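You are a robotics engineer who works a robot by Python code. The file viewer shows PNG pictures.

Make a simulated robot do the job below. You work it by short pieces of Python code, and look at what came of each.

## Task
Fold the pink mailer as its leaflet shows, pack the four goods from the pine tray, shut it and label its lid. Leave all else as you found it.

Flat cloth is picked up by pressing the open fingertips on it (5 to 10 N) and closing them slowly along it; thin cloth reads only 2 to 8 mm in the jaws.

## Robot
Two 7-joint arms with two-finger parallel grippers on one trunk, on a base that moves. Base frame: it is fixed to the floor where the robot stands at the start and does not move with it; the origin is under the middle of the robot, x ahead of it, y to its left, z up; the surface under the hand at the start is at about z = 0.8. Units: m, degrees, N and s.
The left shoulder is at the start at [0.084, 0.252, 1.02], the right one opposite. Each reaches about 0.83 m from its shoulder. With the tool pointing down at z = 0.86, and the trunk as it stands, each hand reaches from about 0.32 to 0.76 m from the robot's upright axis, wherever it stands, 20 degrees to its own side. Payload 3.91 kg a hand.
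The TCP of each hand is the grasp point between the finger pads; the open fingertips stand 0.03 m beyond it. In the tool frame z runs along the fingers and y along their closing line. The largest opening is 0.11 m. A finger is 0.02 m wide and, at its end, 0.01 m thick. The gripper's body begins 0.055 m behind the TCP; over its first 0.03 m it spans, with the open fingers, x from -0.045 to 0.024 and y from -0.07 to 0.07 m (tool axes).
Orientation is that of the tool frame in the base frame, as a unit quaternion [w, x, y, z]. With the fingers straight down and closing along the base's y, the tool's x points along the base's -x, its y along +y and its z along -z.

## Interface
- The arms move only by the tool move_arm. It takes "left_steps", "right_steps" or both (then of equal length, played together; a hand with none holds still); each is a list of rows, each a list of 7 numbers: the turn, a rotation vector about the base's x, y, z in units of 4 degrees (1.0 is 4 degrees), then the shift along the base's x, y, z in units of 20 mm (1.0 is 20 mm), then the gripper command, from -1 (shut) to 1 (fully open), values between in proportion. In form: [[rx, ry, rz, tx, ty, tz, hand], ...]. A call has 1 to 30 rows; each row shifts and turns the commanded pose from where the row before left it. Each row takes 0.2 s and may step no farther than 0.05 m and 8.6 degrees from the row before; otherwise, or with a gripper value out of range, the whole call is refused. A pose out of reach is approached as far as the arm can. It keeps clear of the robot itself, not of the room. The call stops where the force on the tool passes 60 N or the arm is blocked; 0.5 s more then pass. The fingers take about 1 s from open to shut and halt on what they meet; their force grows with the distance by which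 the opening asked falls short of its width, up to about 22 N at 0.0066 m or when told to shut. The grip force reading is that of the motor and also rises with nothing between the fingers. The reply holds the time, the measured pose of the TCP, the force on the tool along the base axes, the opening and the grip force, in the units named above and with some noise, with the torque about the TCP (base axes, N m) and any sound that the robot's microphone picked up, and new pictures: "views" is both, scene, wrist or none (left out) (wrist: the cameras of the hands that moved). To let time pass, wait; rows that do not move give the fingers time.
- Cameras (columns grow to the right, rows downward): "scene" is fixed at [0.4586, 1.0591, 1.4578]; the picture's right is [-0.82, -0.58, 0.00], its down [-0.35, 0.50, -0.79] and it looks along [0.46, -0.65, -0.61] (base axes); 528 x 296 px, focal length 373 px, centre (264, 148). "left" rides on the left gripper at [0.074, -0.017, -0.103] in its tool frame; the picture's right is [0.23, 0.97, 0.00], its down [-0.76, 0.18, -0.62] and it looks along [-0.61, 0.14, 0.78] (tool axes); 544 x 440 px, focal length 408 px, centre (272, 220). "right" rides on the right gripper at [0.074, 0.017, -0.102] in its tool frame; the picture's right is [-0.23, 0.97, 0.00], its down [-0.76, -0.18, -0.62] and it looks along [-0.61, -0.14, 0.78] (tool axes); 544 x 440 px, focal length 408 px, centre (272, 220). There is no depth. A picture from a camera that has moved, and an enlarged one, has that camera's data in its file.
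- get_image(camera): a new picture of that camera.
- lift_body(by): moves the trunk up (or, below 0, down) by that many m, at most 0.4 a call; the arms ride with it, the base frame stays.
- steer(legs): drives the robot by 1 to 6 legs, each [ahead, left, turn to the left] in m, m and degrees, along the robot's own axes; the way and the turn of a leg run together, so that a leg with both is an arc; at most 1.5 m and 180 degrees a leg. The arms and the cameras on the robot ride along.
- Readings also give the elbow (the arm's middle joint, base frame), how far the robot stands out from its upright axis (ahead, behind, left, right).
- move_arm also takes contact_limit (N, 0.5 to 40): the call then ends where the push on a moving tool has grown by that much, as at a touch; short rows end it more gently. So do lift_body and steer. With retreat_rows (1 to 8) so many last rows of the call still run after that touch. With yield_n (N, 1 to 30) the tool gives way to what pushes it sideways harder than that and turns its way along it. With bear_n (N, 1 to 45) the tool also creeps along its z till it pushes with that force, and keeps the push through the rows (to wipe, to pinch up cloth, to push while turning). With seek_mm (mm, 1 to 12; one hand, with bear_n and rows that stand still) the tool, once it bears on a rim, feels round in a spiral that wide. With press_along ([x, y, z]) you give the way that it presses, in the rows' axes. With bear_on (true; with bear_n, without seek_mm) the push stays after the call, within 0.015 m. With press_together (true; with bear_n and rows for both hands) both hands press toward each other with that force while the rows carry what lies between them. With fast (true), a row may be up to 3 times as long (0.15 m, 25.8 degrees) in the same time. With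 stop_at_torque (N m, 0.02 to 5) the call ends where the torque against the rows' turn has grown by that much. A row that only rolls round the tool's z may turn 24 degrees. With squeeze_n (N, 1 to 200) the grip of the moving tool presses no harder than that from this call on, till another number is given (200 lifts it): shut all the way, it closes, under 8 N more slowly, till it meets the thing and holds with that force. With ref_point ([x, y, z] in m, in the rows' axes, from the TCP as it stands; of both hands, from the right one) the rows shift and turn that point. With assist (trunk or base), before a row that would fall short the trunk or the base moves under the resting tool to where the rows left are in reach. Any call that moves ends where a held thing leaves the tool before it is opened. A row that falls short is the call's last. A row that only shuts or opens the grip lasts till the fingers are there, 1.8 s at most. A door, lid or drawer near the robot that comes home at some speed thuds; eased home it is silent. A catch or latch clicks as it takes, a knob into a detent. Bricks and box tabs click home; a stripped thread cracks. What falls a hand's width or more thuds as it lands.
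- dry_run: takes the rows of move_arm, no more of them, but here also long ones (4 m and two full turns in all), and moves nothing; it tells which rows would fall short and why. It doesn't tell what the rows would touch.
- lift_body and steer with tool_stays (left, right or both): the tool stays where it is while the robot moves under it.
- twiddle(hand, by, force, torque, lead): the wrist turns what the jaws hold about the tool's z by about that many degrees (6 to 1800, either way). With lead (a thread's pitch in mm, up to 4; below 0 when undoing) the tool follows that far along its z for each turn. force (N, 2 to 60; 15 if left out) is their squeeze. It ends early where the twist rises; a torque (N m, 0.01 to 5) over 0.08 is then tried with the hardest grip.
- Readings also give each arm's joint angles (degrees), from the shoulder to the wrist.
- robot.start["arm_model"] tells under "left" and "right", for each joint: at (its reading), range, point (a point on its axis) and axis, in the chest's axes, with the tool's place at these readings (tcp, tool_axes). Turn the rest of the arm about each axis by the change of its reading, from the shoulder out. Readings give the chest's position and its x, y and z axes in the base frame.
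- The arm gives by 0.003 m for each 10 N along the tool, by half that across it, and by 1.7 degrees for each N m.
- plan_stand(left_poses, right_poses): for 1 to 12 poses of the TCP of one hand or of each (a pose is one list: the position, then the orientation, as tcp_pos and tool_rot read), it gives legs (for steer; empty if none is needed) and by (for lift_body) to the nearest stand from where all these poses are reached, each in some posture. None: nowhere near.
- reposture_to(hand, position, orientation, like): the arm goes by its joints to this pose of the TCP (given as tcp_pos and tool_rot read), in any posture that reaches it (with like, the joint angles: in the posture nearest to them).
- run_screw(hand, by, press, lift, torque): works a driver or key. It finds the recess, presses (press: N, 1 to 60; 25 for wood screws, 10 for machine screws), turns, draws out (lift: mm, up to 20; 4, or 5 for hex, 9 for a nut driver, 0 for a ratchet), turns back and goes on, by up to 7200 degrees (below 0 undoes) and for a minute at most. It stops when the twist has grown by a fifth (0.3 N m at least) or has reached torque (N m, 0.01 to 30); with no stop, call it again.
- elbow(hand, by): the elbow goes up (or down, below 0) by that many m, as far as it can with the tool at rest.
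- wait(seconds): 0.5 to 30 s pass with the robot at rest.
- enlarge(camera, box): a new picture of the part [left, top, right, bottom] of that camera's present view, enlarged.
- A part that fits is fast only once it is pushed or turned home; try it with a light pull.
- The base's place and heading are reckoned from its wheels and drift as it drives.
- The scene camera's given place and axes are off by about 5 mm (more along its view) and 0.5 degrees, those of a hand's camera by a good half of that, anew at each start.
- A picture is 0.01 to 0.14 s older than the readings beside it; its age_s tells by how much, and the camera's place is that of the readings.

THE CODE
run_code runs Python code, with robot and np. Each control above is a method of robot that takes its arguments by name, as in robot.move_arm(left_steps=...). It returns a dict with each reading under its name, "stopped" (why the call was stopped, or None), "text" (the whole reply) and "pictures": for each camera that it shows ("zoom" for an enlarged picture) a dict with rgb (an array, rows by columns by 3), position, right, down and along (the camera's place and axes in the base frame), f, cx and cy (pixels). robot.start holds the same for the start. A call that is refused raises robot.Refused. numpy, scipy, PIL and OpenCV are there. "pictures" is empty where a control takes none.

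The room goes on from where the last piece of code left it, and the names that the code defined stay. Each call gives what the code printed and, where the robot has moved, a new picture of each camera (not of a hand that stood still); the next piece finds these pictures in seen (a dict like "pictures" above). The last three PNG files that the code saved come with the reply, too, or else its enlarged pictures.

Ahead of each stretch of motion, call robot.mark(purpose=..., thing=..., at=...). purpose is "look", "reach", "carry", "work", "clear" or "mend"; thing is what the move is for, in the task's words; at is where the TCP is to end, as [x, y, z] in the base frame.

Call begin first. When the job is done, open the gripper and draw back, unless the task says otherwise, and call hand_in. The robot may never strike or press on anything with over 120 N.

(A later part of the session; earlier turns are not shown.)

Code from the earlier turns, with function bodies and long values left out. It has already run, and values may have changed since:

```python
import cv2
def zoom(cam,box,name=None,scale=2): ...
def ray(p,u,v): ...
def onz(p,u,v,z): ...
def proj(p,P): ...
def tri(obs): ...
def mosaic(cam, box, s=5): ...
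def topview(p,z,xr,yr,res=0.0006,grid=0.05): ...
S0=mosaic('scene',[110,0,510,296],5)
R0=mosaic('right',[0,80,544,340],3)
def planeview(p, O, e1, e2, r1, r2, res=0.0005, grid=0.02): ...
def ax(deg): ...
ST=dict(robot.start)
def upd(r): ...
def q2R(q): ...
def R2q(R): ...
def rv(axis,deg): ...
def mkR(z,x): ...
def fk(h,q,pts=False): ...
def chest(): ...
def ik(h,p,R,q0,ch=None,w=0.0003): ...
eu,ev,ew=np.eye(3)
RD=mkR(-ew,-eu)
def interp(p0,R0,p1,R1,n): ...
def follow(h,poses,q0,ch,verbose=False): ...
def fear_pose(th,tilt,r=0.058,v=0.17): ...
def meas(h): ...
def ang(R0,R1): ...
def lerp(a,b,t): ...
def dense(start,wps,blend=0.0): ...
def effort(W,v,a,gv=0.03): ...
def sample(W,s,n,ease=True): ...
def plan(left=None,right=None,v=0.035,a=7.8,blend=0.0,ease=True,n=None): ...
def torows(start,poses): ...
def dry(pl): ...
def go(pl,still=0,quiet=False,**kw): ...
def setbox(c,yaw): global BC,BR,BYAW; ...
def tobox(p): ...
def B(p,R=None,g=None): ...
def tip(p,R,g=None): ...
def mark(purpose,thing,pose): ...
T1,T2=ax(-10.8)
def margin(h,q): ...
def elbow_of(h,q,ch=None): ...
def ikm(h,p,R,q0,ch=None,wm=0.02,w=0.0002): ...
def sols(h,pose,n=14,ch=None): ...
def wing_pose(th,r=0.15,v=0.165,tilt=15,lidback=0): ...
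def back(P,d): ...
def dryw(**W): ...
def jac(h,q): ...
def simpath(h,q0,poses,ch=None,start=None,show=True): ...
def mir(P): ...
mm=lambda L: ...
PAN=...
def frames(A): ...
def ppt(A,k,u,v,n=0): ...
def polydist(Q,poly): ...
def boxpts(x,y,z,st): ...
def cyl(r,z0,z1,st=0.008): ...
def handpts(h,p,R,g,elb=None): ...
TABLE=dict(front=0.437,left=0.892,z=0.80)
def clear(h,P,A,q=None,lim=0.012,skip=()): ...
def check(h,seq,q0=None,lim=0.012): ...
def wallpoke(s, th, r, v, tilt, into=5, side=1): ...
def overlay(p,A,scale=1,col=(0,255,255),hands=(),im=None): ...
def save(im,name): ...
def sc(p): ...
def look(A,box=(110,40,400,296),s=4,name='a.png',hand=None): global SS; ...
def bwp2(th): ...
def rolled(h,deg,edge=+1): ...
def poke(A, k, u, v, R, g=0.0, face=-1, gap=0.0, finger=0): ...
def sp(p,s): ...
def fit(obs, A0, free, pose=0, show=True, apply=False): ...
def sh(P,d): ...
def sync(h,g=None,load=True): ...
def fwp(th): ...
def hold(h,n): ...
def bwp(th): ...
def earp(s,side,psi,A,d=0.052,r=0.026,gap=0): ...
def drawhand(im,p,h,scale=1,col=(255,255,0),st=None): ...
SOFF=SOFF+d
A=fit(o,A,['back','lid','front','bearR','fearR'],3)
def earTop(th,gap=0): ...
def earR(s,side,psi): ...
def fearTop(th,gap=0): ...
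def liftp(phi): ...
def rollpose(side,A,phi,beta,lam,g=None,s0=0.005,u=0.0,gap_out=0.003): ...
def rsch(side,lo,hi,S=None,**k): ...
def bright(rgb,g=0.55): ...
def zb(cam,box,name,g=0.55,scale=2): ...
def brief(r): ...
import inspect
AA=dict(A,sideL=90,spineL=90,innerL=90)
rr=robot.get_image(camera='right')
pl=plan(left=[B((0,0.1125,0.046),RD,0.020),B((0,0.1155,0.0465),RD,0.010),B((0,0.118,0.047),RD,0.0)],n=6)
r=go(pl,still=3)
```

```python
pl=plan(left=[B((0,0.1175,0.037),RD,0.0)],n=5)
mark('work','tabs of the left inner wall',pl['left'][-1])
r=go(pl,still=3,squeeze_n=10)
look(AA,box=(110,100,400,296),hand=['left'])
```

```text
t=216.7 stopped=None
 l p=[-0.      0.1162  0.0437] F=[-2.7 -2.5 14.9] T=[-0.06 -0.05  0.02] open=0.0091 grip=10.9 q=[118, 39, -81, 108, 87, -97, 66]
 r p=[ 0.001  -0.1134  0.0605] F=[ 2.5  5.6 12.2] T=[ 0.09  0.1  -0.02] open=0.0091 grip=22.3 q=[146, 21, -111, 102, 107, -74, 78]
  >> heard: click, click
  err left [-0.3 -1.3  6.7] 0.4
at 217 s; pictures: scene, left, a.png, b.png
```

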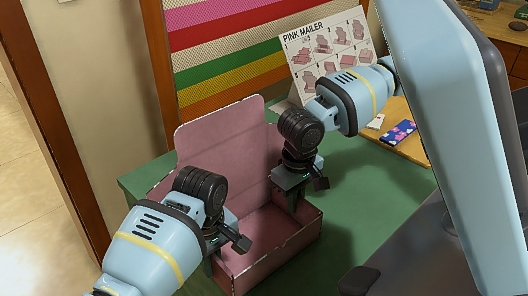

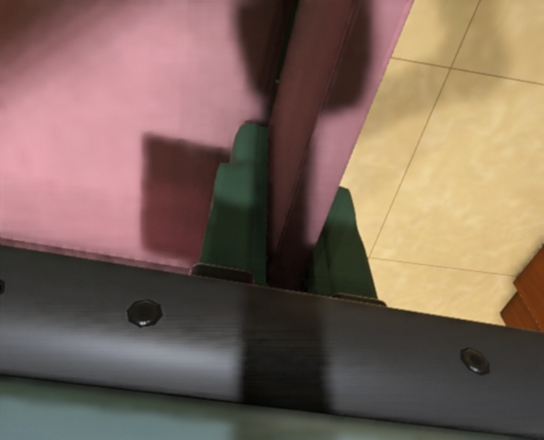

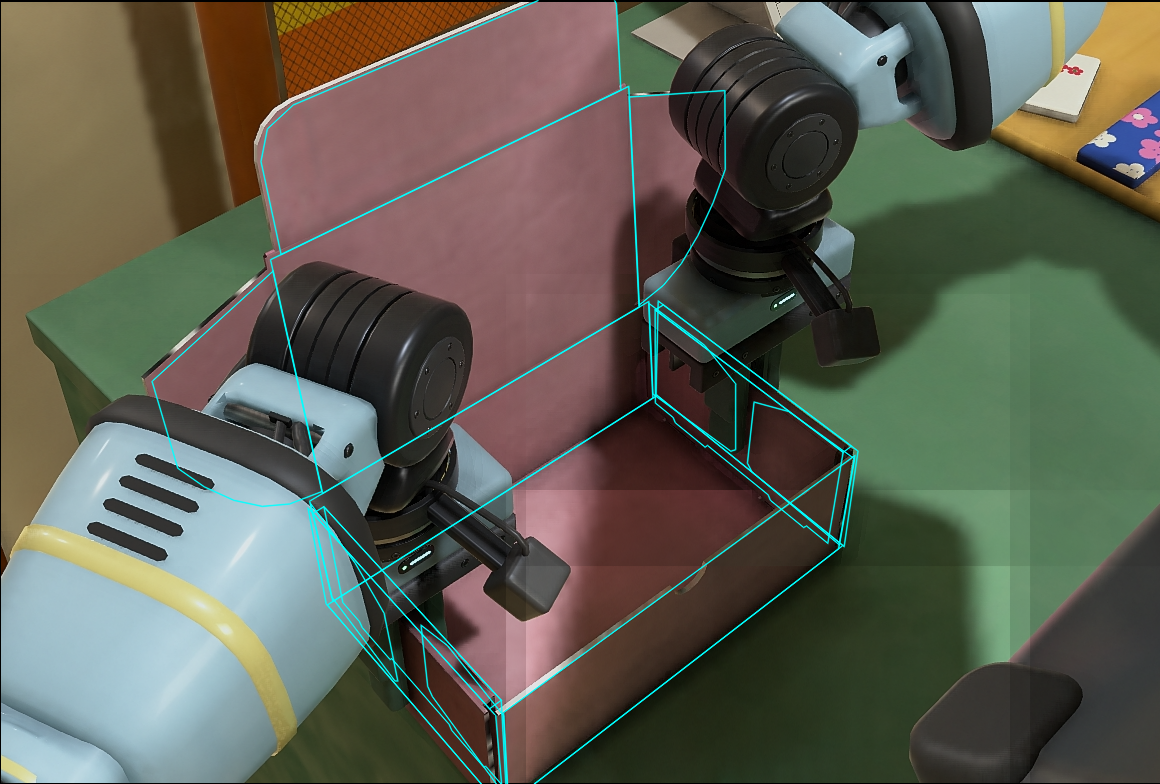

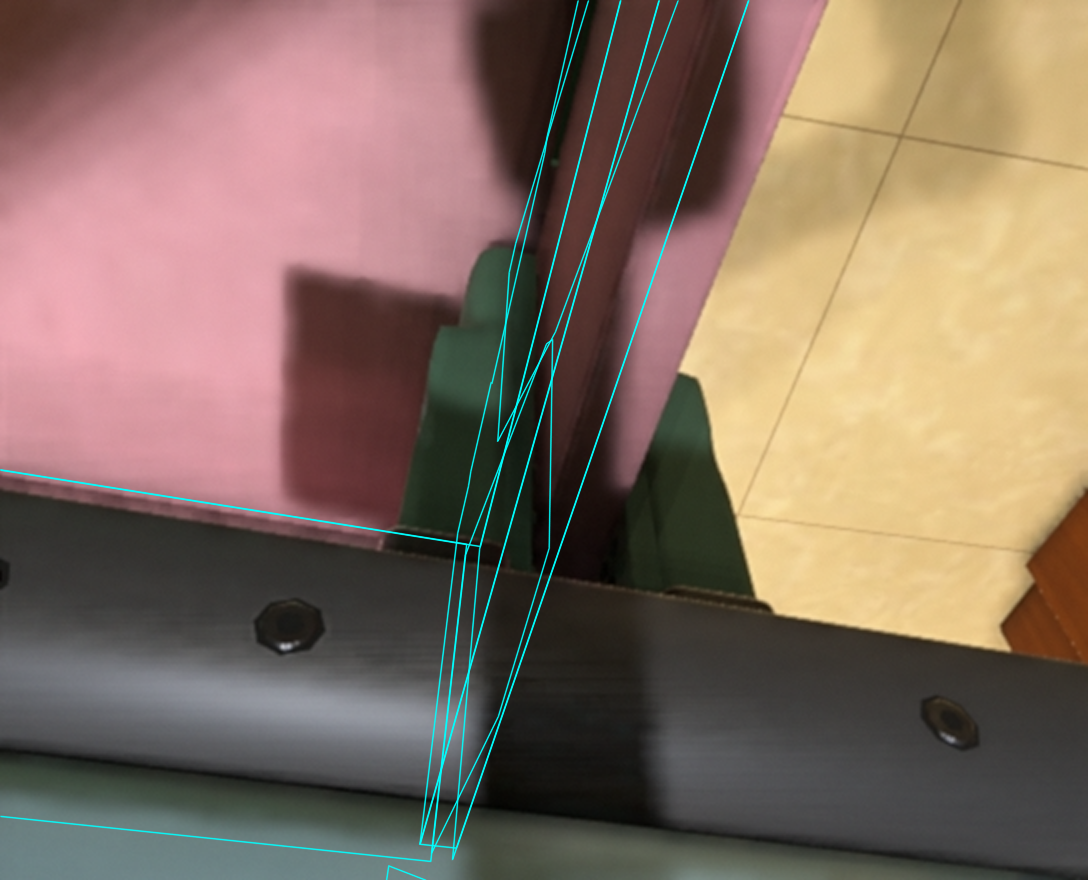

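```python
A.update(sideL=90,spineL=90,innerL=90,fearL=90,bearL=90,front=90,back=89)
for k in ['lid','wingL','tuck','back','front','innerL']: print(k,PAN[k])
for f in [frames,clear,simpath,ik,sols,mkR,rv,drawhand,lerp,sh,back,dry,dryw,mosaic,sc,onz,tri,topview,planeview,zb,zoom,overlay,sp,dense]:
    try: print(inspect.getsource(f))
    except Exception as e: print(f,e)
print(SOFF,TABLE)
print([ (j['range']) for j in robot.start['arm_model']['left']['joints']] if 'joints' in robot.start['arm_model']['left'] else robot.start['arm_model']['left'])
```

```text
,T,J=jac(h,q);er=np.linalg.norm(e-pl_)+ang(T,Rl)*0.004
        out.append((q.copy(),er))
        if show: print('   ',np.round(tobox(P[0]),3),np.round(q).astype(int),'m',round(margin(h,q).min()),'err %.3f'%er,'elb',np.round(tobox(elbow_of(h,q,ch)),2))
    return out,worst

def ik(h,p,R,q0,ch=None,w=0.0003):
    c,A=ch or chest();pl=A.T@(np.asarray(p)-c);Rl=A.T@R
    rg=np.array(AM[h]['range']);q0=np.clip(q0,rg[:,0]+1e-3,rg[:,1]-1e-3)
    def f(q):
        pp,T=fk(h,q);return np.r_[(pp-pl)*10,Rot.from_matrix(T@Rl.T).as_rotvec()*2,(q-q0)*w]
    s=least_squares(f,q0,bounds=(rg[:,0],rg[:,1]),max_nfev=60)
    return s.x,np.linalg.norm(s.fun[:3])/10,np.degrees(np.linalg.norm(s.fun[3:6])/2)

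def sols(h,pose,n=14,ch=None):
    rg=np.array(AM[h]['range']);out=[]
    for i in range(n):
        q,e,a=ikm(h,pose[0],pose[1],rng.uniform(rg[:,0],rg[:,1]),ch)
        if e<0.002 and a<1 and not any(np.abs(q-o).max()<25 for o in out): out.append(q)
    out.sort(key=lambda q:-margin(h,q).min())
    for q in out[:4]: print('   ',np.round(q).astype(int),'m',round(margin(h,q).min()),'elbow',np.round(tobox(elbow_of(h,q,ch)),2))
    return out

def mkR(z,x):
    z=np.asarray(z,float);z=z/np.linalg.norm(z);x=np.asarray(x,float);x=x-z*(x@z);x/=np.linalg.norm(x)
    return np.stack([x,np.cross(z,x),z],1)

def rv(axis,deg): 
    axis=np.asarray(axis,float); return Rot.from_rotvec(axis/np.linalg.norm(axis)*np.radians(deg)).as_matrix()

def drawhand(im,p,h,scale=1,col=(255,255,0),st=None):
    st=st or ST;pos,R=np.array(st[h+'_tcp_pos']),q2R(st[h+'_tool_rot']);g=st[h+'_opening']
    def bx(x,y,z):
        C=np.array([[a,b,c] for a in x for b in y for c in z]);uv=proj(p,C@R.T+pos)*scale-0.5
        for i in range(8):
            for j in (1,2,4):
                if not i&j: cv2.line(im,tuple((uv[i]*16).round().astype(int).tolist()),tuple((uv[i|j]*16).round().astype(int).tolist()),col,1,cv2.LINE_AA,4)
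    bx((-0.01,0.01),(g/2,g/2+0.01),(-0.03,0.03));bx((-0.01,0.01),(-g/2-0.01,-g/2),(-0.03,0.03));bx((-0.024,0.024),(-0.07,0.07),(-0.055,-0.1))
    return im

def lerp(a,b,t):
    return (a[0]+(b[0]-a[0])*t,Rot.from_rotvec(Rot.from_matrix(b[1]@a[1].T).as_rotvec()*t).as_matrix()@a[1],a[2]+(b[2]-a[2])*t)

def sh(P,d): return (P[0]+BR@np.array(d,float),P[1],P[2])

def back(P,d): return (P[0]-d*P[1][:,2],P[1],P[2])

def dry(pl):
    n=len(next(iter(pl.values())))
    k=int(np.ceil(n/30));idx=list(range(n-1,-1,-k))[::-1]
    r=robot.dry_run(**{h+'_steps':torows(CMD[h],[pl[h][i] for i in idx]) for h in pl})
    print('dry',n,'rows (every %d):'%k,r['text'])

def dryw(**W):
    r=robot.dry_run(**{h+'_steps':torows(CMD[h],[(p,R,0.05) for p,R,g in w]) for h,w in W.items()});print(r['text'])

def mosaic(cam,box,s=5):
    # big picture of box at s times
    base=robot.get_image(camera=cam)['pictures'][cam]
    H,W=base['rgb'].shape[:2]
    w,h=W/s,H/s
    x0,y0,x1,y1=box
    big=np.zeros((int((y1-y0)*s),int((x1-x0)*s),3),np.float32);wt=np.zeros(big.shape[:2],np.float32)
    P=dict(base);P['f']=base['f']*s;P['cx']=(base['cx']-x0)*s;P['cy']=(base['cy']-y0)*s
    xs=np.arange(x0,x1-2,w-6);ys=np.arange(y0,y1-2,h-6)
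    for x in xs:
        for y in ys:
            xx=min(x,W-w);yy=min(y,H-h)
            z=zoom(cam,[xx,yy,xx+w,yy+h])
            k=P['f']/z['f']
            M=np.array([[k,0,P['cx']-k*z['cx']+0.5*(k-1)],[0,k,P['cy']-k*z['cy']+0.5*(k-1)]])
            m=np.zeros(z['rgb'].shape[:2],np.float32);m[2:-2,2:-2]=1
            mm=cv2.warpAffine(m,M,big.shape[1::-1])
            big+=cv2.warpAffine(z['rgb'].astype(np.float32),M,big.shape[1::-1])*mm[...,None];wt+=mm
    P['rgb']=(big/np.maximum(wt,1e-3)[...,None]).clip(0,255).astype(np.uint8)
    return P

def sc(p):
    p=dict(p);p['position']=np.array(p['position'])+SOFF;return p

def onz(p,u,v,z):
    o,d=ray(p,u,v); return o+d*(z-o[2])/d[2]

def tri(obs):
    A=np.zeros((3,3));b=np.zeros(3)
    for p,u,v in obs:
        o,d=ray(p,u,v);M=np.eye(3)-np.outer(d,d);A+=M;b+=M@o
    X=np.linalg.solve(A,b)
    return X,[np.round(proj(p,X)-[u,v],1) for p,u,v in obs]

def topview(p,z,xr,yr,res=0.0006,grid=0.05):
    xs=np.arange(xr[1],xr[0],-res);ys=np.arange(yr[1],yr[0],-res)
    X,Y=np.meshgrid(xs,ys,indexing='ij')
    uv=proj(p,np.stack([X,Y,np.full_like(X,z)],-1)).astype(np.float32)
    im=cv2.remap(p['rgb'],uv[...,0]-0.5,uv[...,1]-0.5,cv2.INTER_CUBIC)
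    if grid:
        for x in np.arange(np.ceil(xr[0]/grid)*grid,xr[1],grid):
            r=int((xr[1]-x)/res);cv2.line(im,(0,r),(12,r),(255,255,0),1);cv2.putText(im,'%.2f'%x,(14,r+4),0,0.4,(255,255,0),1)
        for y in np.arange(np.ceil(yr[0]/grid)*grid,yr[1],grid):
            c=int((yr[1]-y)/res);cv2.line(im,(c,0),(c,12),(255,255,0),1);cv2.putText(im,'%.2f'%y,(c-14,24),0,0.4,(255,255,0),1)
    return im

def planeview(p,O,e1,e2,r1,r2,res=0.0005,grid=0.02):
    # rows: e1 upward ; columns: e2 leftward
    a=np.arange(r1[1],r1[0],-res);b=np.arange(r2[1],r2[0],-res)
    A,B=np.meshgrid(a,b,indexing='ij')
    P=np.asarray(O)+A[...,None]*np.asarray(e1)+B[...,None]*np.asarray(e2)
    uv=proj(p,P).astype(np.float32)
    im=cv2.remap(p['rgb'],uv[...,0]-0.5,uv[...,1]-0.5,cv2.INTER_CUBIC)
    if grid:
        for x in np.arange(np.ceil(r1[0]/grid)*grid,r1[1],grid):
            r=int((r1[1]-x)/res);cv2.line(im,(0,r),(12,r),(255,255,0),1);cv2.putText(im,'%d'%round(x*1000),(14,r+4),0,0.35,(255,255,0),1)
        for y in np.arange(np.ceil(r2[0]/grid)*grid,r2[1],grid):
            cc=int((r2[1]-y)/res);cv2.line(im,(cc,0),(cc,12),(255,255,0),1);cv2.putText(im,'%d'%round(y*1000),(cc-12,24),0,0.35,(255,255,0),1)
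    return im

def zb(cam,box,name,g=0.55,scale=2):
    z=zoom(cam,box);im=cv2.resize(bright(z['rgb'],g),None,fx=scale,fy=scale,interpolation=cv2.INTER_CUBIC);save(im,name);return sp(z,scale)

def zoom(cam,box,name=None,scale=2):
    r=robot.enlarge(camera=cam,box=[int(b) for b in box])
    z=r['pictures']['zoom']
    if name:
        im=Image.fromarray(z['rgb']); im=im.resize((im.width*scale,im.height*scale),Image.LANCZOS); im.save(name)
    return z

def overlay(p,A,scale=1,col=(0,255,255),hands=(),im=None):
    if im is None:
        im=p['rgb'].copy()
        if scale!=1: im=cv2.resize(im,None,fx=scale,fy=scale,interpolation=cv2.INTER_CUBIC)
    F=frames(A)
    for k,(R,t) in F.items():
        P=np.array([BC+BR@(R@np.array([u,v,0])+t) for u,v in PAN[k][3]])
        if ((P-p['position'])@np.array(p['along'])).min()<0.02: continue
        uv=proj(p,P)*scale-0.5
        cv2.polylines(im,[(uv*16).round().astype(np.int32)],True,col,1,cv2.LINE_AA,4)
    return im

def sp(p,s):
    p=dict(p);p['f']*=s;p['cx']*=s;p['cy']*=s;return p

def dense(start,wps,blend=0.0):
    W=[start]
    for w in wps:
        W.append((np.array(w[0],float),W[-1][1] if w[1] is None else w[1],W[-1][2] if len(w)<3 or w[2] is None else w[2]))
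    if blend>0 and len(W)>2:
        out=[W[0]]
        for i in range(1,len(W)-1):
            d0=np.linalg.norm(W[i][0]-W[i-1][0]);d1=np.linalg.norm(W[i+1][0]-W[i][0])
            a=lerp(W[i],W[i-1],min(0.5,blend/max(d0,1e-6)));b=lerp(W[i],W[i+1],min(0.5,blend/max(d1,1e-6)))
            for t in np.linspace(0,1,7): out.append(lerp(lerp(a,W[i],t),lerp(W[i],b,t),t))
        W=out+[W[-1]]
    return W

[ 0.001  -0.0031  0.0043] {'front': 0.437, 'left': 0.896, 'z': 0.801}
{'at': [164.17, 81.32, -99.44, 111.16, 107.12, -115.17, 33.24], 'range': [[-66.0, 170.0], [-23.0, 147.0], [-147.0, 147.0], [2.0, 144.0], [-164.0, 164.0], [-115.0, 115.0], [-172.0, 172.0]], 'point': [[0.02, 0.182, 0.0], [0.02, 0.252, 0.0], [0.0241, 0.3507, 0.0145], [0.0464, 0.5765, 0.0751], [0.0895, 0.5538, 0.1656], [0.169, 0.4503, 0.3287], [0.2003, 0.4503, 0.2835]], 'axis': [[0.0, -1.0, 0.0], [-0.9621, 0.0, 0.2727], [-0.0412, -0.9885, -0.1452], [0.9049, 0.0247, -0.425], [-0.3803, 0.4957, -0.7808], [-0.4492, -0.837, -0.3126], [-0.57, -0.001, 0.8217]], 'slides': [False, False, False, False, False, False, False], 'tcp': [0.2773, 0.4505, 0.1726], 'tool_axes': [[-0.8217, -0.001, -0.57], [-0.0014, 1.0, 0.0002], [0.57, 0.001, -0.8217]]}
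at 217 s; pictures: none, as the robot has not moved
```

```python
for k in ['lid','wingL','tuck','back','front','innerL']: print(k,PAN[k][:3],np.round(np.array(PAN[k][3])*1000,1).tolist())
```

```text
lid ('back', (0.1525, 0), array([-0., -1., -0.])) [[152.5, -107.5], [301.5, -107.5], [301.5, 107.5], [152.5, 107.5]]
wingL ('lid', (0, 0.1075), array([1., 0., 0.])) [[154.0, 107.5], [159.0, 126.0], [168.0, 140.0], [182.0, 153.0], [200.0, 165.0], [219.0, 174.5], [272.0, 174.5], [295.0, 107.5]]
tuck ('lid', (0.3015, 0), array([-0., -1., -0.])) [[301.5, -102.0], [352.0, -102.0], [366.0, -96.0], [372.0, -82.0], [372.0, 82.0], [366.0, 96.0], [352.0, 102.0], [301.5, 102.0]]
back ('base', (0.0765, 0), array([-0., -1., -0.])) [[76.5, -115.0], [152.5, -115.0], [152.5, 115.0], [76.5, 115.0]]
front ('base', (-0.0765, 0), array([0., 1., 0.])) [[-76.5, -115.0], [-153.5, -115.0], [-153.5, 115.0], [-76.5, 115.0]]
innerL ('spineL', (0, 0.202), array([1., 0., 0.])) [[-73.0, 202.0], [73.0, 202.0], [71.0, 277.0], [55.0, 277.0], [53.0, 280.0], [27.0, 280.0], [25.0, 277.0], [-25.0, 277.0], [-27.0, 280.0], [-53.0, 280.0], [-55.0, 277.0], [-71.0, 277.0]]
at 217 s; pictures: none, as the robot has not moved
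```

```python
im=S0['rgb'];print(im.shape)
save(cv2.resize(im[0:560,850:1400],None,fx=2.2,fy=2.2,interpolation=cv2.INTER_CUBIC),'a.png')
save(im,'b.png')
```

```text
(1480, 2000, 3)
at 217 s; pictures: a.png, b.png
```

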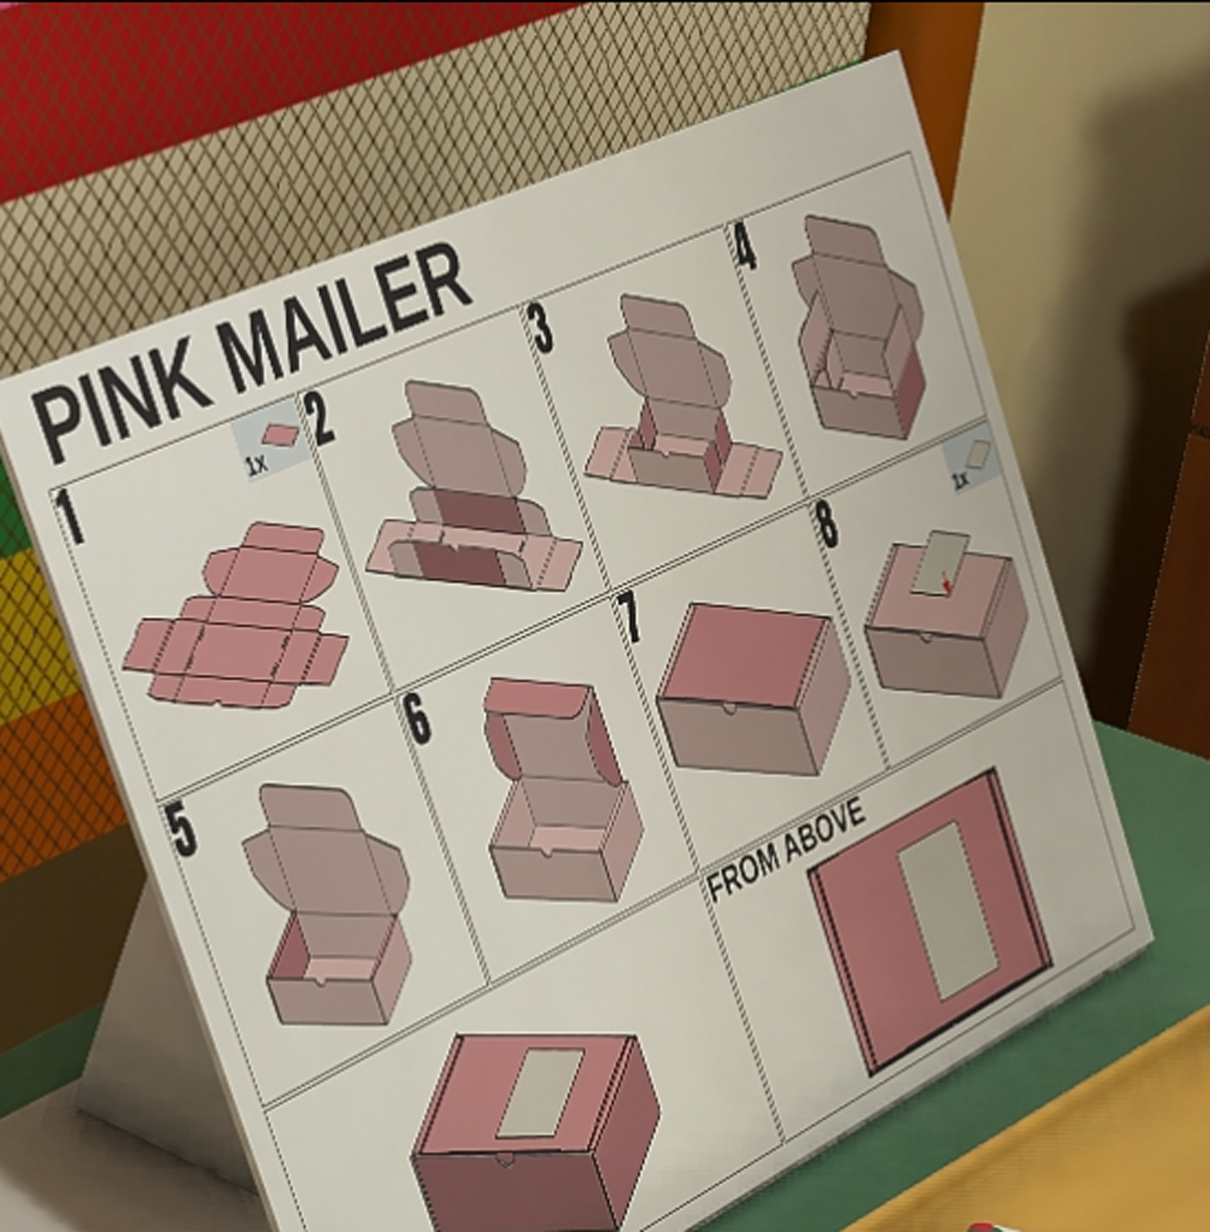

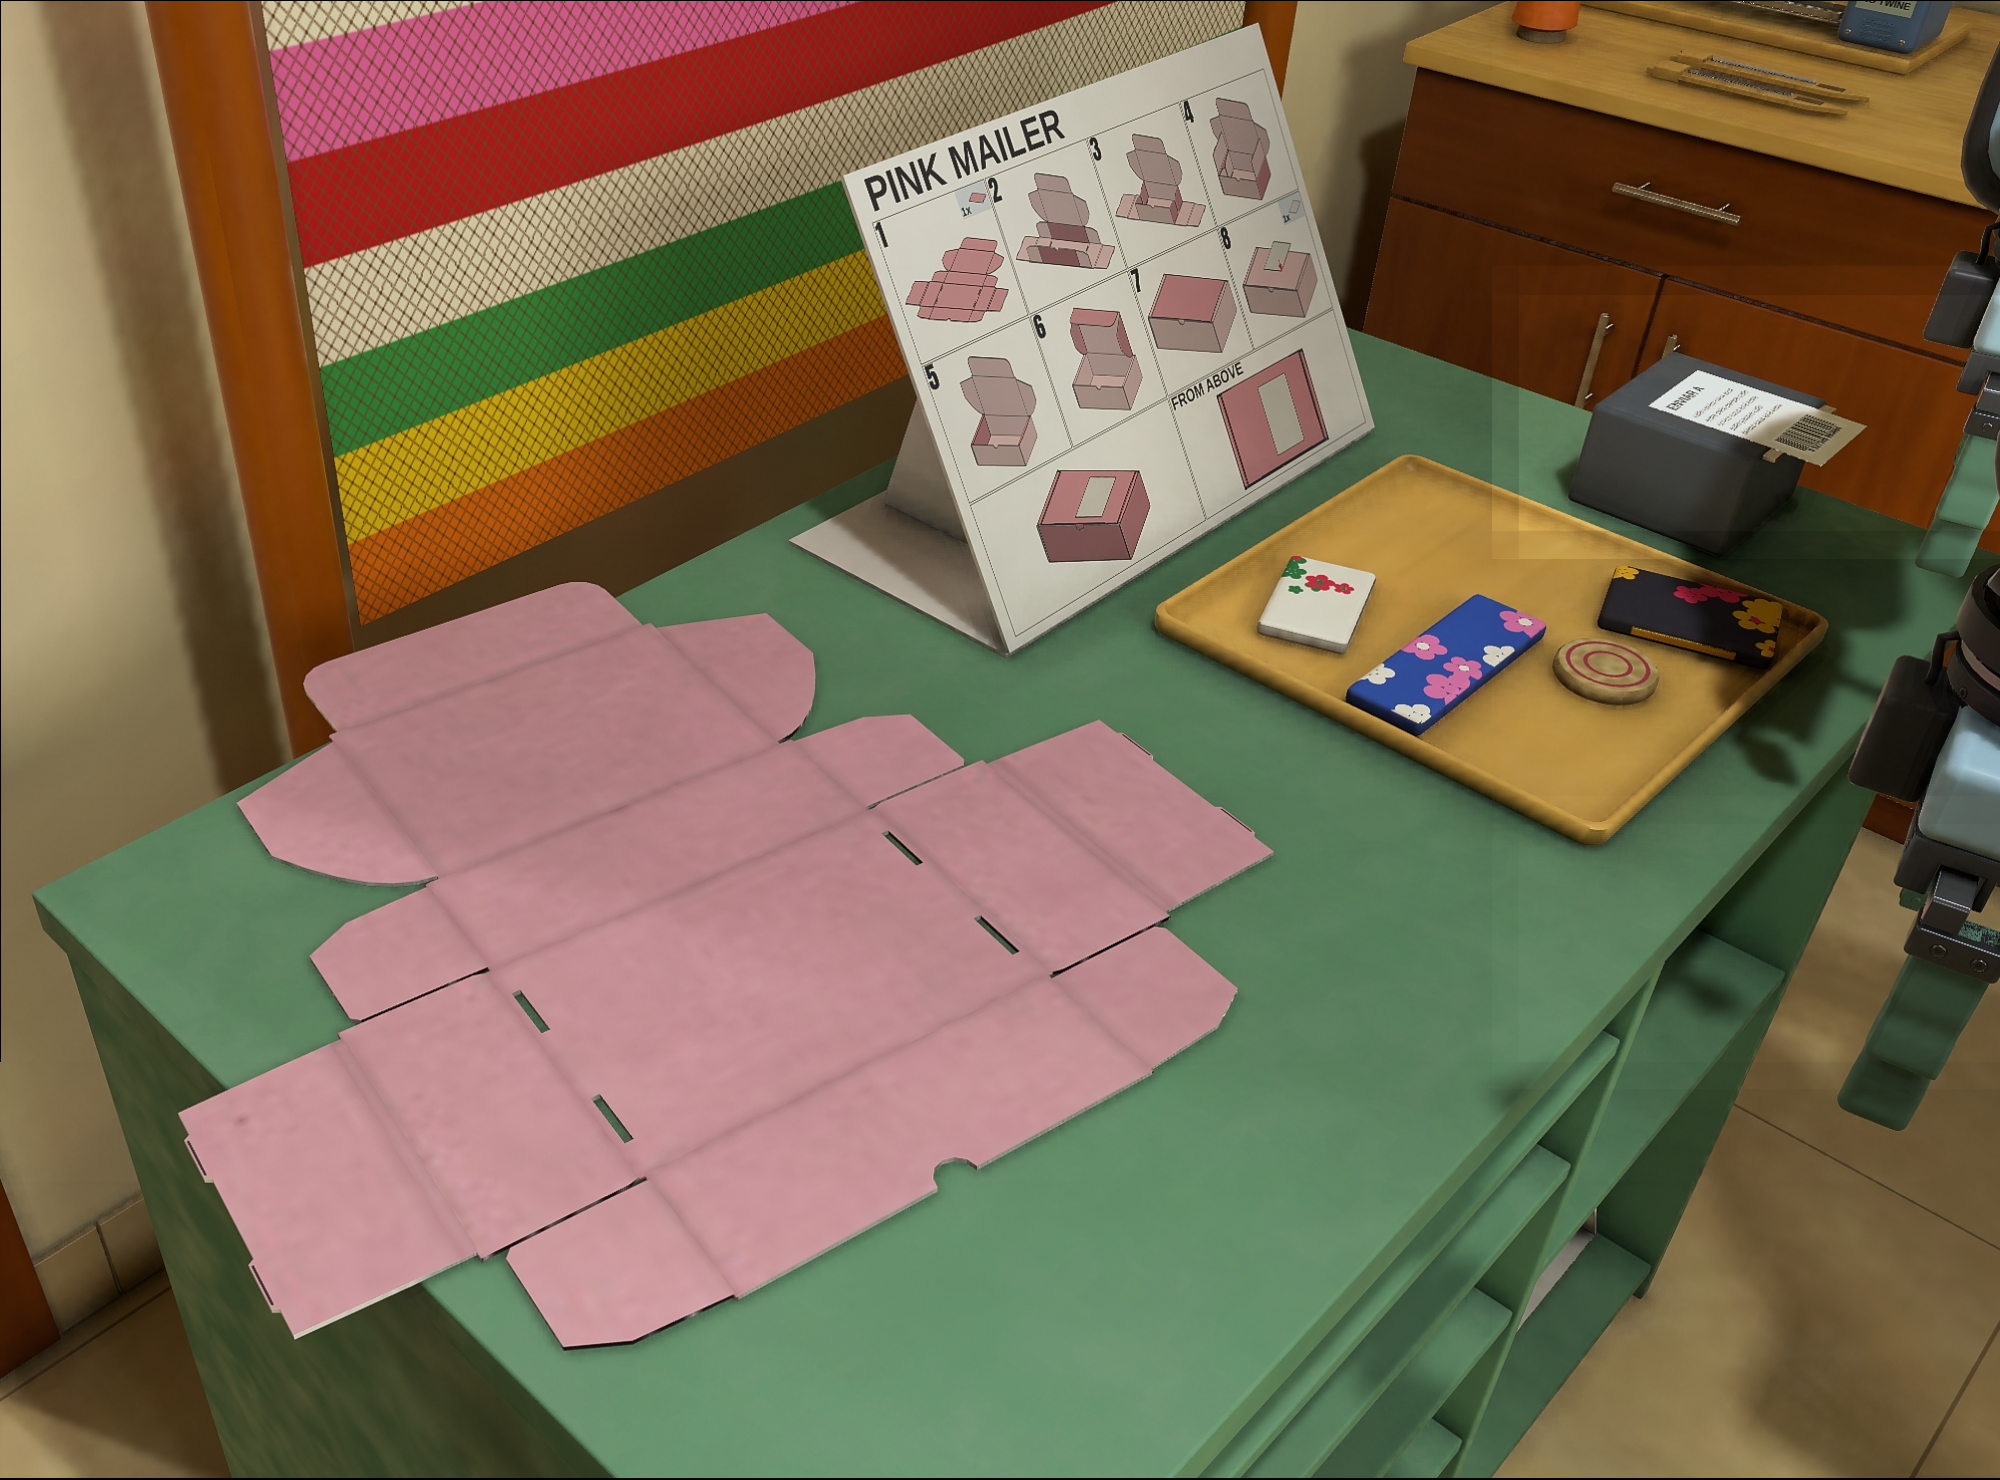

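```python
def grab(A,k,u,v,zf,xf,g=0.0,n=0.0):
    # fingertips at flat place (u,v) of panel k; tool z and x given in the flat blank's axes
    Rk,t=frames(A)[k];R=mkR(Rk@np.array(zf,float),Rk@np.array(xf,float))
    return tip(Rk@np.array([u,v,n])+t,R,g)
def wingp(side,A,tau=30,s=0.105,r=0.042,g=0.0,cam=1,n=0.0):
    c,sn=np.cos(np.radians(tau)),np.sin(np.radians(tau))
    return grab(A,'wing'+('L' if side>0 else 'R'),0.1525+s,side*(0.1075+r),(-c,-side*sn,0),(-sn*cam,side*c*cam,0),g,n)
def tuckp(A,tau=0,d=0.04,v=0.0,g=0.0,cam=1,side=-1):
    c,sn=np.cos(np.radians(tau)),np.sin(np.radians(tau))
    return grab(A,'tuck',0.3015+d,v,(-c,-side*sn,0),(-sn*cam,side*c*cam,0),g)
BC0,BY0=BC.copy(),BYAW
def trial(D,lat):
    x,y,hd=ST['robot x, y, heading'];R=rv(ew,hd)
    setbox(np.array([x,y,BC0[2]])+R@np.array([D,lat,0]),hd)
trial(0.56,0.10)
for tau,v in((0,-0.02),(45,-0.07),(90,-0.082)):
  for cam in (1,-1):
    print('tuck tau',tau,'cam',cam)
    seq=[(B((0,-0.1,0.35),RD,0.03),A)]+[(tuckp(dict(A,tuck=a),tau,0.04,v,0.003,cam),dict(A,tuck=a)) for a in (0,40,80,112)]
    check('right',seq)
for side,h in((1,'left'),(-1,'right')):
    print('wing',h)
    seq=[(B((0,side*0.12,0.3),RD,0.03),A)]
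    for ph,l in((0,0),(50,0),(98,0),(98,25),(98,50)):
        AA=dict(A,wingL=ph,wingR=ph,lid=l,tuck=42);seq.append((wingp(side,AA,30,g=0.003),AA))
    check(h,seq)
setbox(BC0,BY0)
```

```text
tuck tau 0 cam 1
[ 0.   -0.1   0.35] [161, -8, -99, 33, 122, -112, 45]  
[ 0.082 -0.02   0.296] [151, -20, -77, 12, 102, -112, -25] ERR 0.175 f+/tuck -0, f-/tuck -0
[ 0.036 -0.02   0.281] [158, -3, -98, 70, 87, -80, -16]  f+/tuck -0, f-/tuck -0
[ 0.012 -0.02   0.24 ] [162, -5, -115, 101, 45, -82, 29]  f+/tuck -0, f-/tuck -0
[ 0.015 -0.02   0.201] [154, -18, -134, 97, 20, -103, 49]  f+/tuck -0, f-/tuck -0
tuck tau 0 cam -1
[ 0.   -0.1   0.35] [161, -8, -99, 33, 122, -112, 45]  
[ 0.082 -0.02   0.296] [152, -19, -82, 13, 100, -114, 126] ERR 0.084 f+/tuck -0, f-/tuck -0
[ 0.036 -0.02   0.281] [155, -3, -95, 70, 84, -83, 164]  f+/tuck -0, f-/tuck -0
[ 0.012 -0.02   0.24 ] [122, 0, -79, 101, 9, -102, 170]  f+/tuck -0, f-/tuck -0
[ 0.015 -0.02   0.201] [103, 1, -84, 97, -42, -90, 171]  f+/tuck -0, f-/tuck -0
tuck tau 45 cam 1
[ 0.   -0.1   0.35] [161, -8, -99, 33, 122, -112, 45]  
[ 0.081 -0.091  0.288] [138, 9, -75, 45, 123, -83, -47]  f+/tuck -0, f-/tuck -0
[ 0.042 -0.091  0.274] [138, 29, -82, 93, 93, -48, -37]  f+/tuck -0, f-/tuck -0
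[ 0.02  -0.091  0.238] [125, 35, -83, 115, 26, -37, -14]  f+/tuck -0, f-/tuck 0
[ 0.023 -0.091  0.205] [98, 33, -70, 113, -27, -26, -14]  f+/tuck -0, f-/tuck -0
tuck tau 45 cam -1
[ 0.   -0.1   0.35] [161, -8, -99, 33, 122, -112, 45]  
[ 0.081 -0.091  0.288] [142, -11, -41, 4, 90, -99, 115] ERR 0.030 f+/tuck -0, f-/tuck -0
[ 0.042 -0.091  0.274] [142, -11, -50, 4, 96, -85, 86] ERR 0.174 f+/tuck -0, f-/tuck -0
[ 0.02  -0.091  0.238] [142, -11, -71, 4, 111, -75, 86] ERR 0.349 f+/tuck 0, f-/tuck -0
[ 0.023 -0.091  0.205] [142, -11, -76, 4, 111, -75, 86] ERR 0.487 f+/tuck -0, f-/tuck -0
tuck tau 90 cam 1
[ 0.   -0.1   0.35] [161, -8, -99, 33, 122, -112, 45]  
[ 0.081 -0.112  0.266] [109, 20, -51, 67, 136, -58, -61]  f+/tuck -0, f-/tuck -0
[ 0.055 -0.112  0.258] [103, 22, -45, 76, 128, -57, -95]  f+/tuck -0, f-/tuck 0
[ 0.041 -0.112  0.234] [97, 20, -39, 81, 121, -58, -132]  f+/tuck -0, f-/tuck 0
[ 0.043 -0.112  0.212] [93, 18, -35, 80, 117, -61, -165]  f+/tuck -0, f-/tuck -0, body/wingR -1
tuck tau 90 cam -1
[ 0.   -0.1   0.35] [161, -8, -99, 33, 122, -112, 45]  
[ 0.081 -0.112  0.266] [123, -9, 11, 8, 80, -99, 99] ERR 0.106 f+/tuck -0, f-/tuck -0
[ 0.055 -0.112  0.258] [123, -5, -3, 8, 95, -95, 82] ERR 0.171 f+/tuck 0, f-/tuck -0
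[ 0.041 -0.112  0.234] [123, -5, -3, 8, 95, -95, 82] ERR 0.343 f+/tuck 0, f-/tuck -0, body/wingR 11
[ 0.043 -0.112  0.212] [123, -5, -3, 8, 95, -95, 82] ERR 0.476 f+/tuck -0, f-/tuck -0, body/wingR -1
wing left
[-0.    0.12  0.3 ] [151, 31, -85, 72, 107, -114, 46]  
[0.08  0.164 0.208] [131, 36, -72, 56, 111, -100, -62]  f+/wingL -0, f-/wingL -0
[0.036 0.144 0.209] [134, 51, -76, 95, 95, -81, 6]  f+/wingL -0, f-/wingL -0
[0.024 0.1   0.209] [140, 40, -84, 103, 78, -93, 69]  f+/wingL 0, f-/wingL -0, body/tuck 9
[-0.027  0.1    0.174] [136, 50, -89, 132, 48, -89, 91]  f+/wingL -0, f-/wingL -0, body/tuck 9
[-0.058  0.1    0.121] [124, 50, -105, 144, -1, -97, 107] ERR 0.004 f+/wingL -0, f-/wingL -0, body/tuck 9
wing right
[ 0.   -0.12  0.3 ] [158, 2, -99, 54, 122, -104, 52]  
[ 0.08  -0.164  0.208] [136, 18, -83, 56, 117, -86, -48]  f+/wingR -0, f-/wingR -0
[ 0.036 -0.144  0.209] [147, 25, -95, 90, 99, -68, 26]  f+/wingR -0, f-/wingR -0
[ 0.024 -0.1    0.209] [155, 8, -104, 84, 93, -80, 83]  f+/wingR -0, f-/wingR 0, body/tuck 9
[-0.027 -0.1    0.174] [161, 8, -113, 112, 65, -78, 118]  f+/wingR -0, f-/wingR -0, body/tuck 9
[-0.058 -0.1    0.121] [156, -6, -126, 122, 40, -98, 148]  f+/wingR -0, f-/wingR -0, body/tuck 9
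at 217 s; pictures: none, as the robot has not moved
```

```python
P0=sc(S0)
def tt(p): return np.round([p@T1,p@T2,p[2]],4)
G={'white':[(1290,556),(1376,571),(1346,645),(1258,625)],'blue':[(1474,593),(1548,624),(1419,726),(1345,690)],'wallet':[(1613,563),(1783,600),(1776,660),(1598,620)],'disc':[(1553,660),(1660,678),(1600,639),(1612,697)]}
for k,v in G.items():
    Q=np.array([onz(P0,a,b,0.8175) for a,b in v]);print(k,[tt(q)[:2].tolist() for q in Q],tt(Q.mean(0)))
print('tray',[tt(onz(P0,a,b,0.825))[:2].tolist() for a,b in [(1155,608),(1410,455),(1828,620),(1597,832)]])
print('leaflet',tt(onz(P0,1008,655,0.805)),tt(onz(P0,1374,430,0.805)),tt(onz(P0,790,540,0.805)))
print('disp',[tt(onz(P0,a,b,0.805))[:2].tolist() for a,b in [(1570,497),(1718,552),(1797,495)]])
save(cv2.resize(S0['rgb'][330:860,1140:1900],None,fx=2,fy=2,interpolation=cv2.INTER_CUBIC),'a.png')
save(R0['rgb'],'b.png');print(R0['rgb'].shape)
```

```text
white [[0.7599, 0.1633], [0.7113, 0.1392], [0.679, 0.2255], [0.7285, 0.2456]] [0.7197 0.1934 0.8175]
blue [[0.6544, 0.1174], [0.605, 0.1164], [0.6055, 0.2662], [0.6541, 0.2662]] [0.6298 0.1916 0.8175]
wallet [[0.61, 0.0209], [0.5156, -0.0144], [0.4911, 0.0541], [0.5856, 0.0901]] [0.5506 0.0377 0.8175]
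disc [[0.5841, 0.1501], [0.5311, 0.1219], [0.575, 0.1088], [0.5419, 0.1604]] [0.558  0.1353 0.8175]
tray [[0.7778, 0.2856], [0.7704, 0.0014], [0.4841, 0.0013], [0.4878, 0.2913]]
leaflet [0.8256 0.3663 0.805 ] [ 0.825  -0.0483  0.805 ] [1.0141 0.3682 0.805 ]
disp [[0.6779, -0.0606], [0.5749, -0.0636], [0.5694, -0.1766]]
(780, 1632, 3)
at 217 s; pictures: a.png, b.png
```

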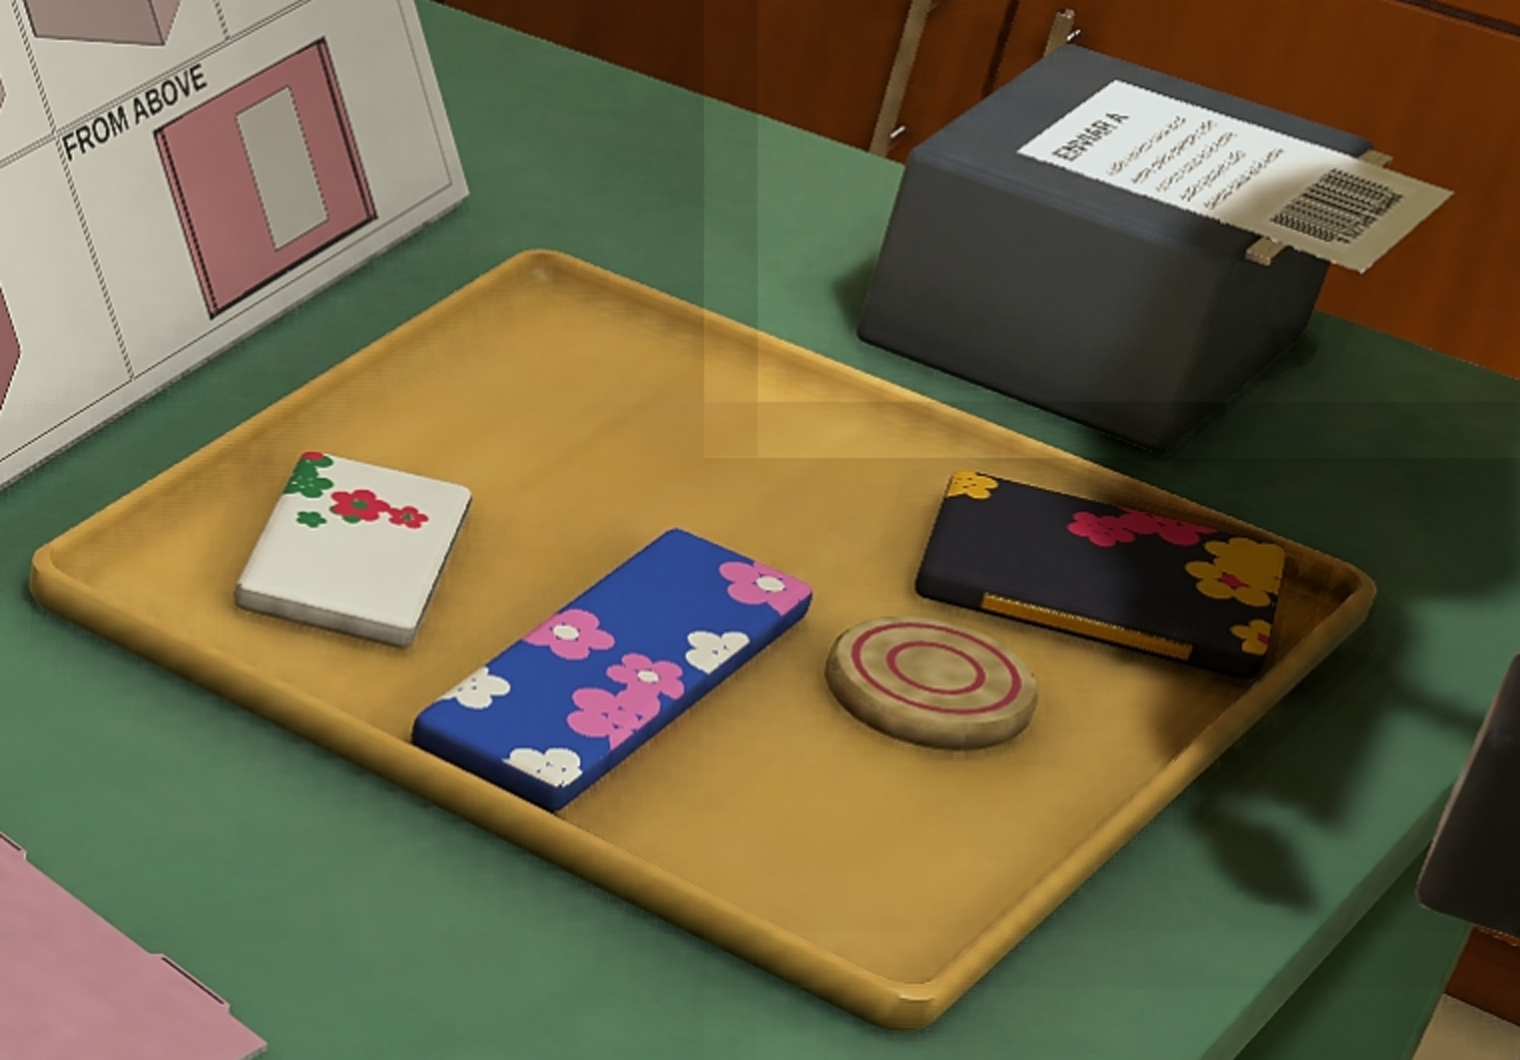

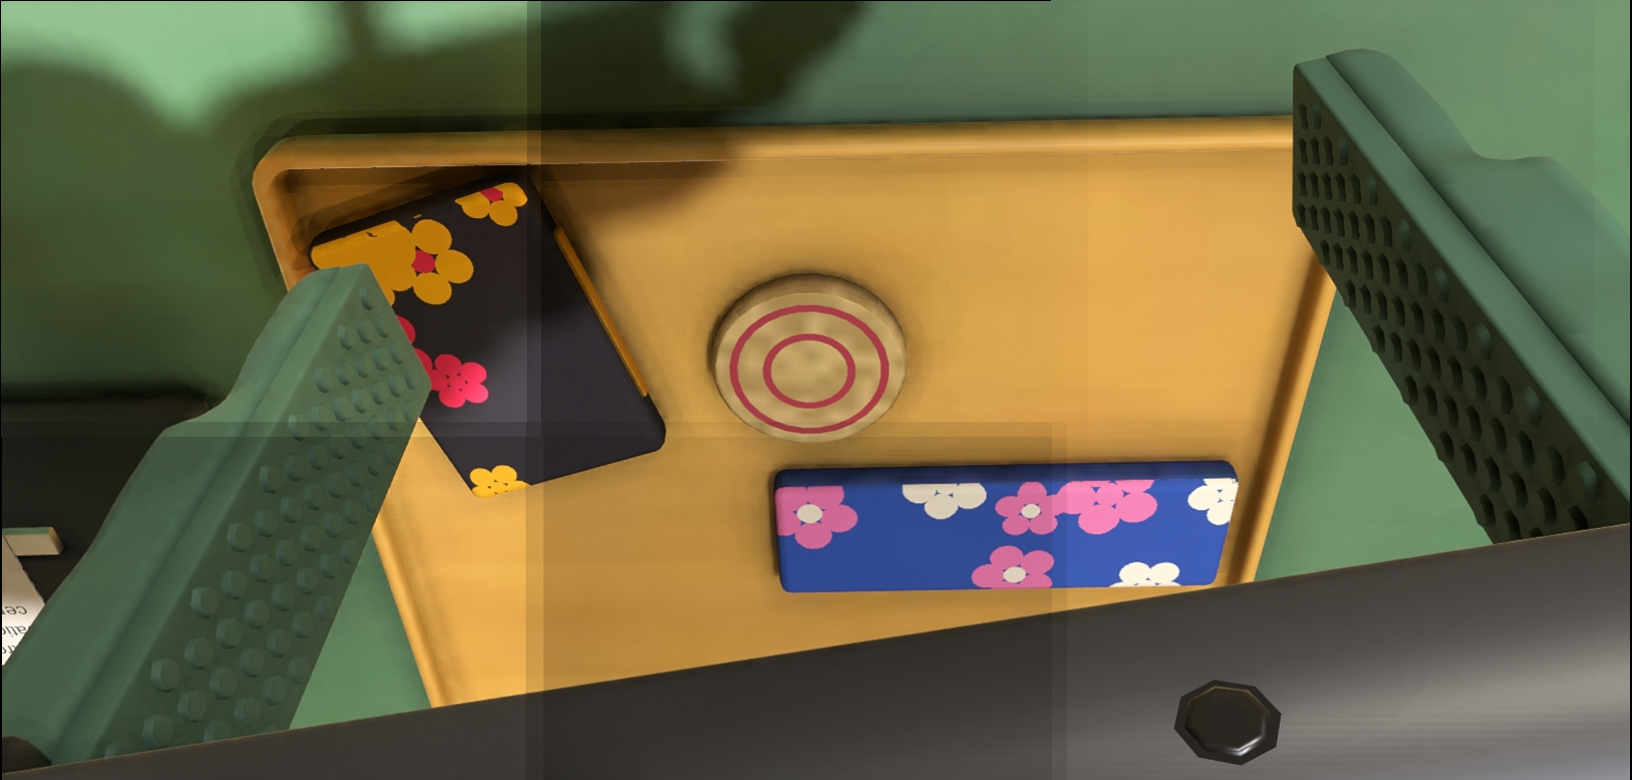

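```python
chest0=chest
c_now,A_now=chest0();xy_now=np.array(ST['robot x, y, heading'][:2])
def W(t1,t2,z): return T1*t1+T2*t2+np.array([0,0,z])
RT=rv(ew,-10.8)
def down(yaw): return RT@rv(ew,yaw)@RD
def test(rt1,rt2,dz,bt1,bt2):
    global chest
    d=W(rt1,rt2,dz)-np.r_[xy_now,0]
    chest=lambda:(c_now+d,A_now)
    setbox(W(bt1,bt2,BC0[2]),-10.8)
    print('=== robot',rt1,rt2,dz,'box',bt1,bt2)
    seq=[(B((0,-0.1155,0.06),RD,0.01),A),(B((0,-0.1155,0.14),RD,0.03),A)]
    for t,yaw in(((0.55,0.038),20),((0.63,0.19),90),((0.72,0.193),114)):
        seq+=[((W(*t,0.93),down(yaw),0.08),A),((W(*t,0.838),down(yaw),0.08),A)]
    seq+=[(B((0,-0.02,0.14),rv(ew,90)@RD,0.06),A),(B((0,-0.02,0.04),rv(ew,90)@RD,0.06),A),(B((0,-0.05,0.14),rv(ew,90)@RD,0.06),A)]
    seq+=[(back(tuckp(A,45,0.04,-0.07,0.03),0.05),A)]+[(tuckp(dict(A,tuck=a),45,0.04,-0.07,0.003),dict(A,tuck=a)) for a in (0,40,80,112)]
    check('right',seq)
    for side,h in((1,'left'),(-1,'right')):
        seq=[(B((0,side*0.12,0.2),RD,0.03),A)]
        for ph,l in((0,0),(50,0),(98,0),(98,25),(98,50)):
            AA=dict(A,wingL=ph,wingR=ph,lid=l,tuck=42);seq.append((wingp(side,AA,30,g=0.003),AA))
        check(h,seq)
    Rl=RT@mkR((1,0,-0.15),(0,0,1))
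    check('right',[((W(0.55,-0.12,0.98),down(0),0.03),A),((W(0.48,-0.12,0.88),RT@rv(ev,-80)@RD@rv(ew,-90),0.03),A)])
    chest=chest0;setbox(BC0,BY0)
test(0.07,0.46,0.08,0.62,0.52)
```

```text
=== robot 0.07 0.46 0.08 box 0.62 0.52
[-0.    -0.115  0.06 ] [135, 14, -114, 84, 103, -70, 65]  f+/bearR 3, f+/fearR 3, f+/sideR 6, f+/spineR 0, f+/innerR 0, f-/bearR 4, f-/fearR 4, f-/sideR 0, f-/spineR 1, f-/innerR 7
[-0.    -0.115  0.14 ] [142, 15, -110, 85, 108, -77, 64]  
[-0.07  -0.482  0.129] [150, 70, -119, 105, 97, -84, 12]  
[-0.07  -0.482  0.037] [140, 69, -123, 103, 92, -71, 13]  f+/TABLE 7, f-/TABLE 7
[ 0.01  -0.33   0.129] [142, 44, -113, 93, 102, -79, -45]  
[ 0.01  -0.33   0.037] [133, 42, -116, 92, 97, -70, -44]  f+/TABLE 7, f-/TABLE 7
[ 0.1   -0.327  0.129] [136, 31, -110, 64, 105, -82, -83]  
[ 0.1   -0.327  0.037] [128, 29, -112, 62, 102, -74, -84]  f+/TABLE 7, f-/TABLE 7
[-0.   -0.02  0.14] [139, 0, -107, 71, 109, -80, -24]  body/lid 8, body/tuck 9
[-0.   -0.02  0.04] [130, -1, -112, 69, 103, -71, -23]  f+/base 7, f+/TABLE 10, f-/base 7, f-/TABLE 10, body/lid 7
[ 0.   -0.05  0.14] [139, 5, -107, 76, 109, -79, -24]  body/lid 8, body/tuck 9
[ 0.082 -0.127  0.323] [137, 24, -83, 61, 130, -77, -50]  
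[ 0.081 -0.091  0.288] [134, 21, -85, 63, 128, -72, -49]  f+/tuck 0, f-/tuck -0
[ 0.042 -0.091  0.274] [138, 37, -94, 103, 91, -36, -36]  f+/tuck -0, f-/tuck -0
[ 0.02  -0.091  0.238] [113, 43, -84, 120, 11, -32, -10]  f+/tuck -0, f-/tuck -0
[ 0.023 -0.091  0.205] [80, 36, -61, 112, -46, -16, -6]  f+/tuck -0, f-/tuck -0
[-0.    0.12  0.2 ] [126, 35, -77, 93, 92, -104, 59]  
[0.08  0.165 0.208] [118, 38, -64, 69, 104, -93, -56]  f+/wingL -0, f-/wingL -0
[0.036 0.144 0.209] [118, 49, -68, 104, 83, -79, 14]  f+/wingL -0, f-/wingL -0
[0.024 0.1   0.209] [123, 36, -75, 109, 64, -98, 75]  f+/wingL -0, f-/wingL -0, body/tuck 9
[-0.027  0.1    0.174] [116, 42, -84, 133, 31, -97, 94]  f+/wingL -0, f-/wingL -0, body/tuck 9
[-0.058  0.1    0.121] [105, 42, -104, 138, -16, -102, 105]  f+/wingL -0, f-/wingL -0, body/tuck 9
[ 0.   -0.12  0.2 ] [147, 16, -107, 83, 113, -83, 62]  
[ 0.08  -0.164  0.208] [130, 27, -87, 68, 116, -78, -50]  f+/wingR -0, f-/wingR -0
[ 0.036 -0.144  0.209] [142, 33, -101, 100, 91, -60, 29]  f+/wingR -0, f-/wingR -0
[ 0.024 -0.1    0.209] [148, 15, -106, 97, 82, -77, 90]  f+/wingR -0, f-/wingR -0, body/tuck 9
[-0.027 -0.1    0.174] [149, 13, -116, 121, 50, -84, 125]  f+/wingR -0, f-/wingR -0, body/tuck 9
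[-0.058 -0.1    0.121] [140, 0, -131, 124, 23, -108, 148]  f+/wingR -0, f-/wingR -0, body/tuck 9
[-0.07  -0.64   0.179] [157, 76, -120, 81, 97, -93, 3]  
[-0.14  -0.64   0.079] [153, 126, -137, 112, 21, 5, -46]
at 217 s; pictures: none, as the robot has not moved
```

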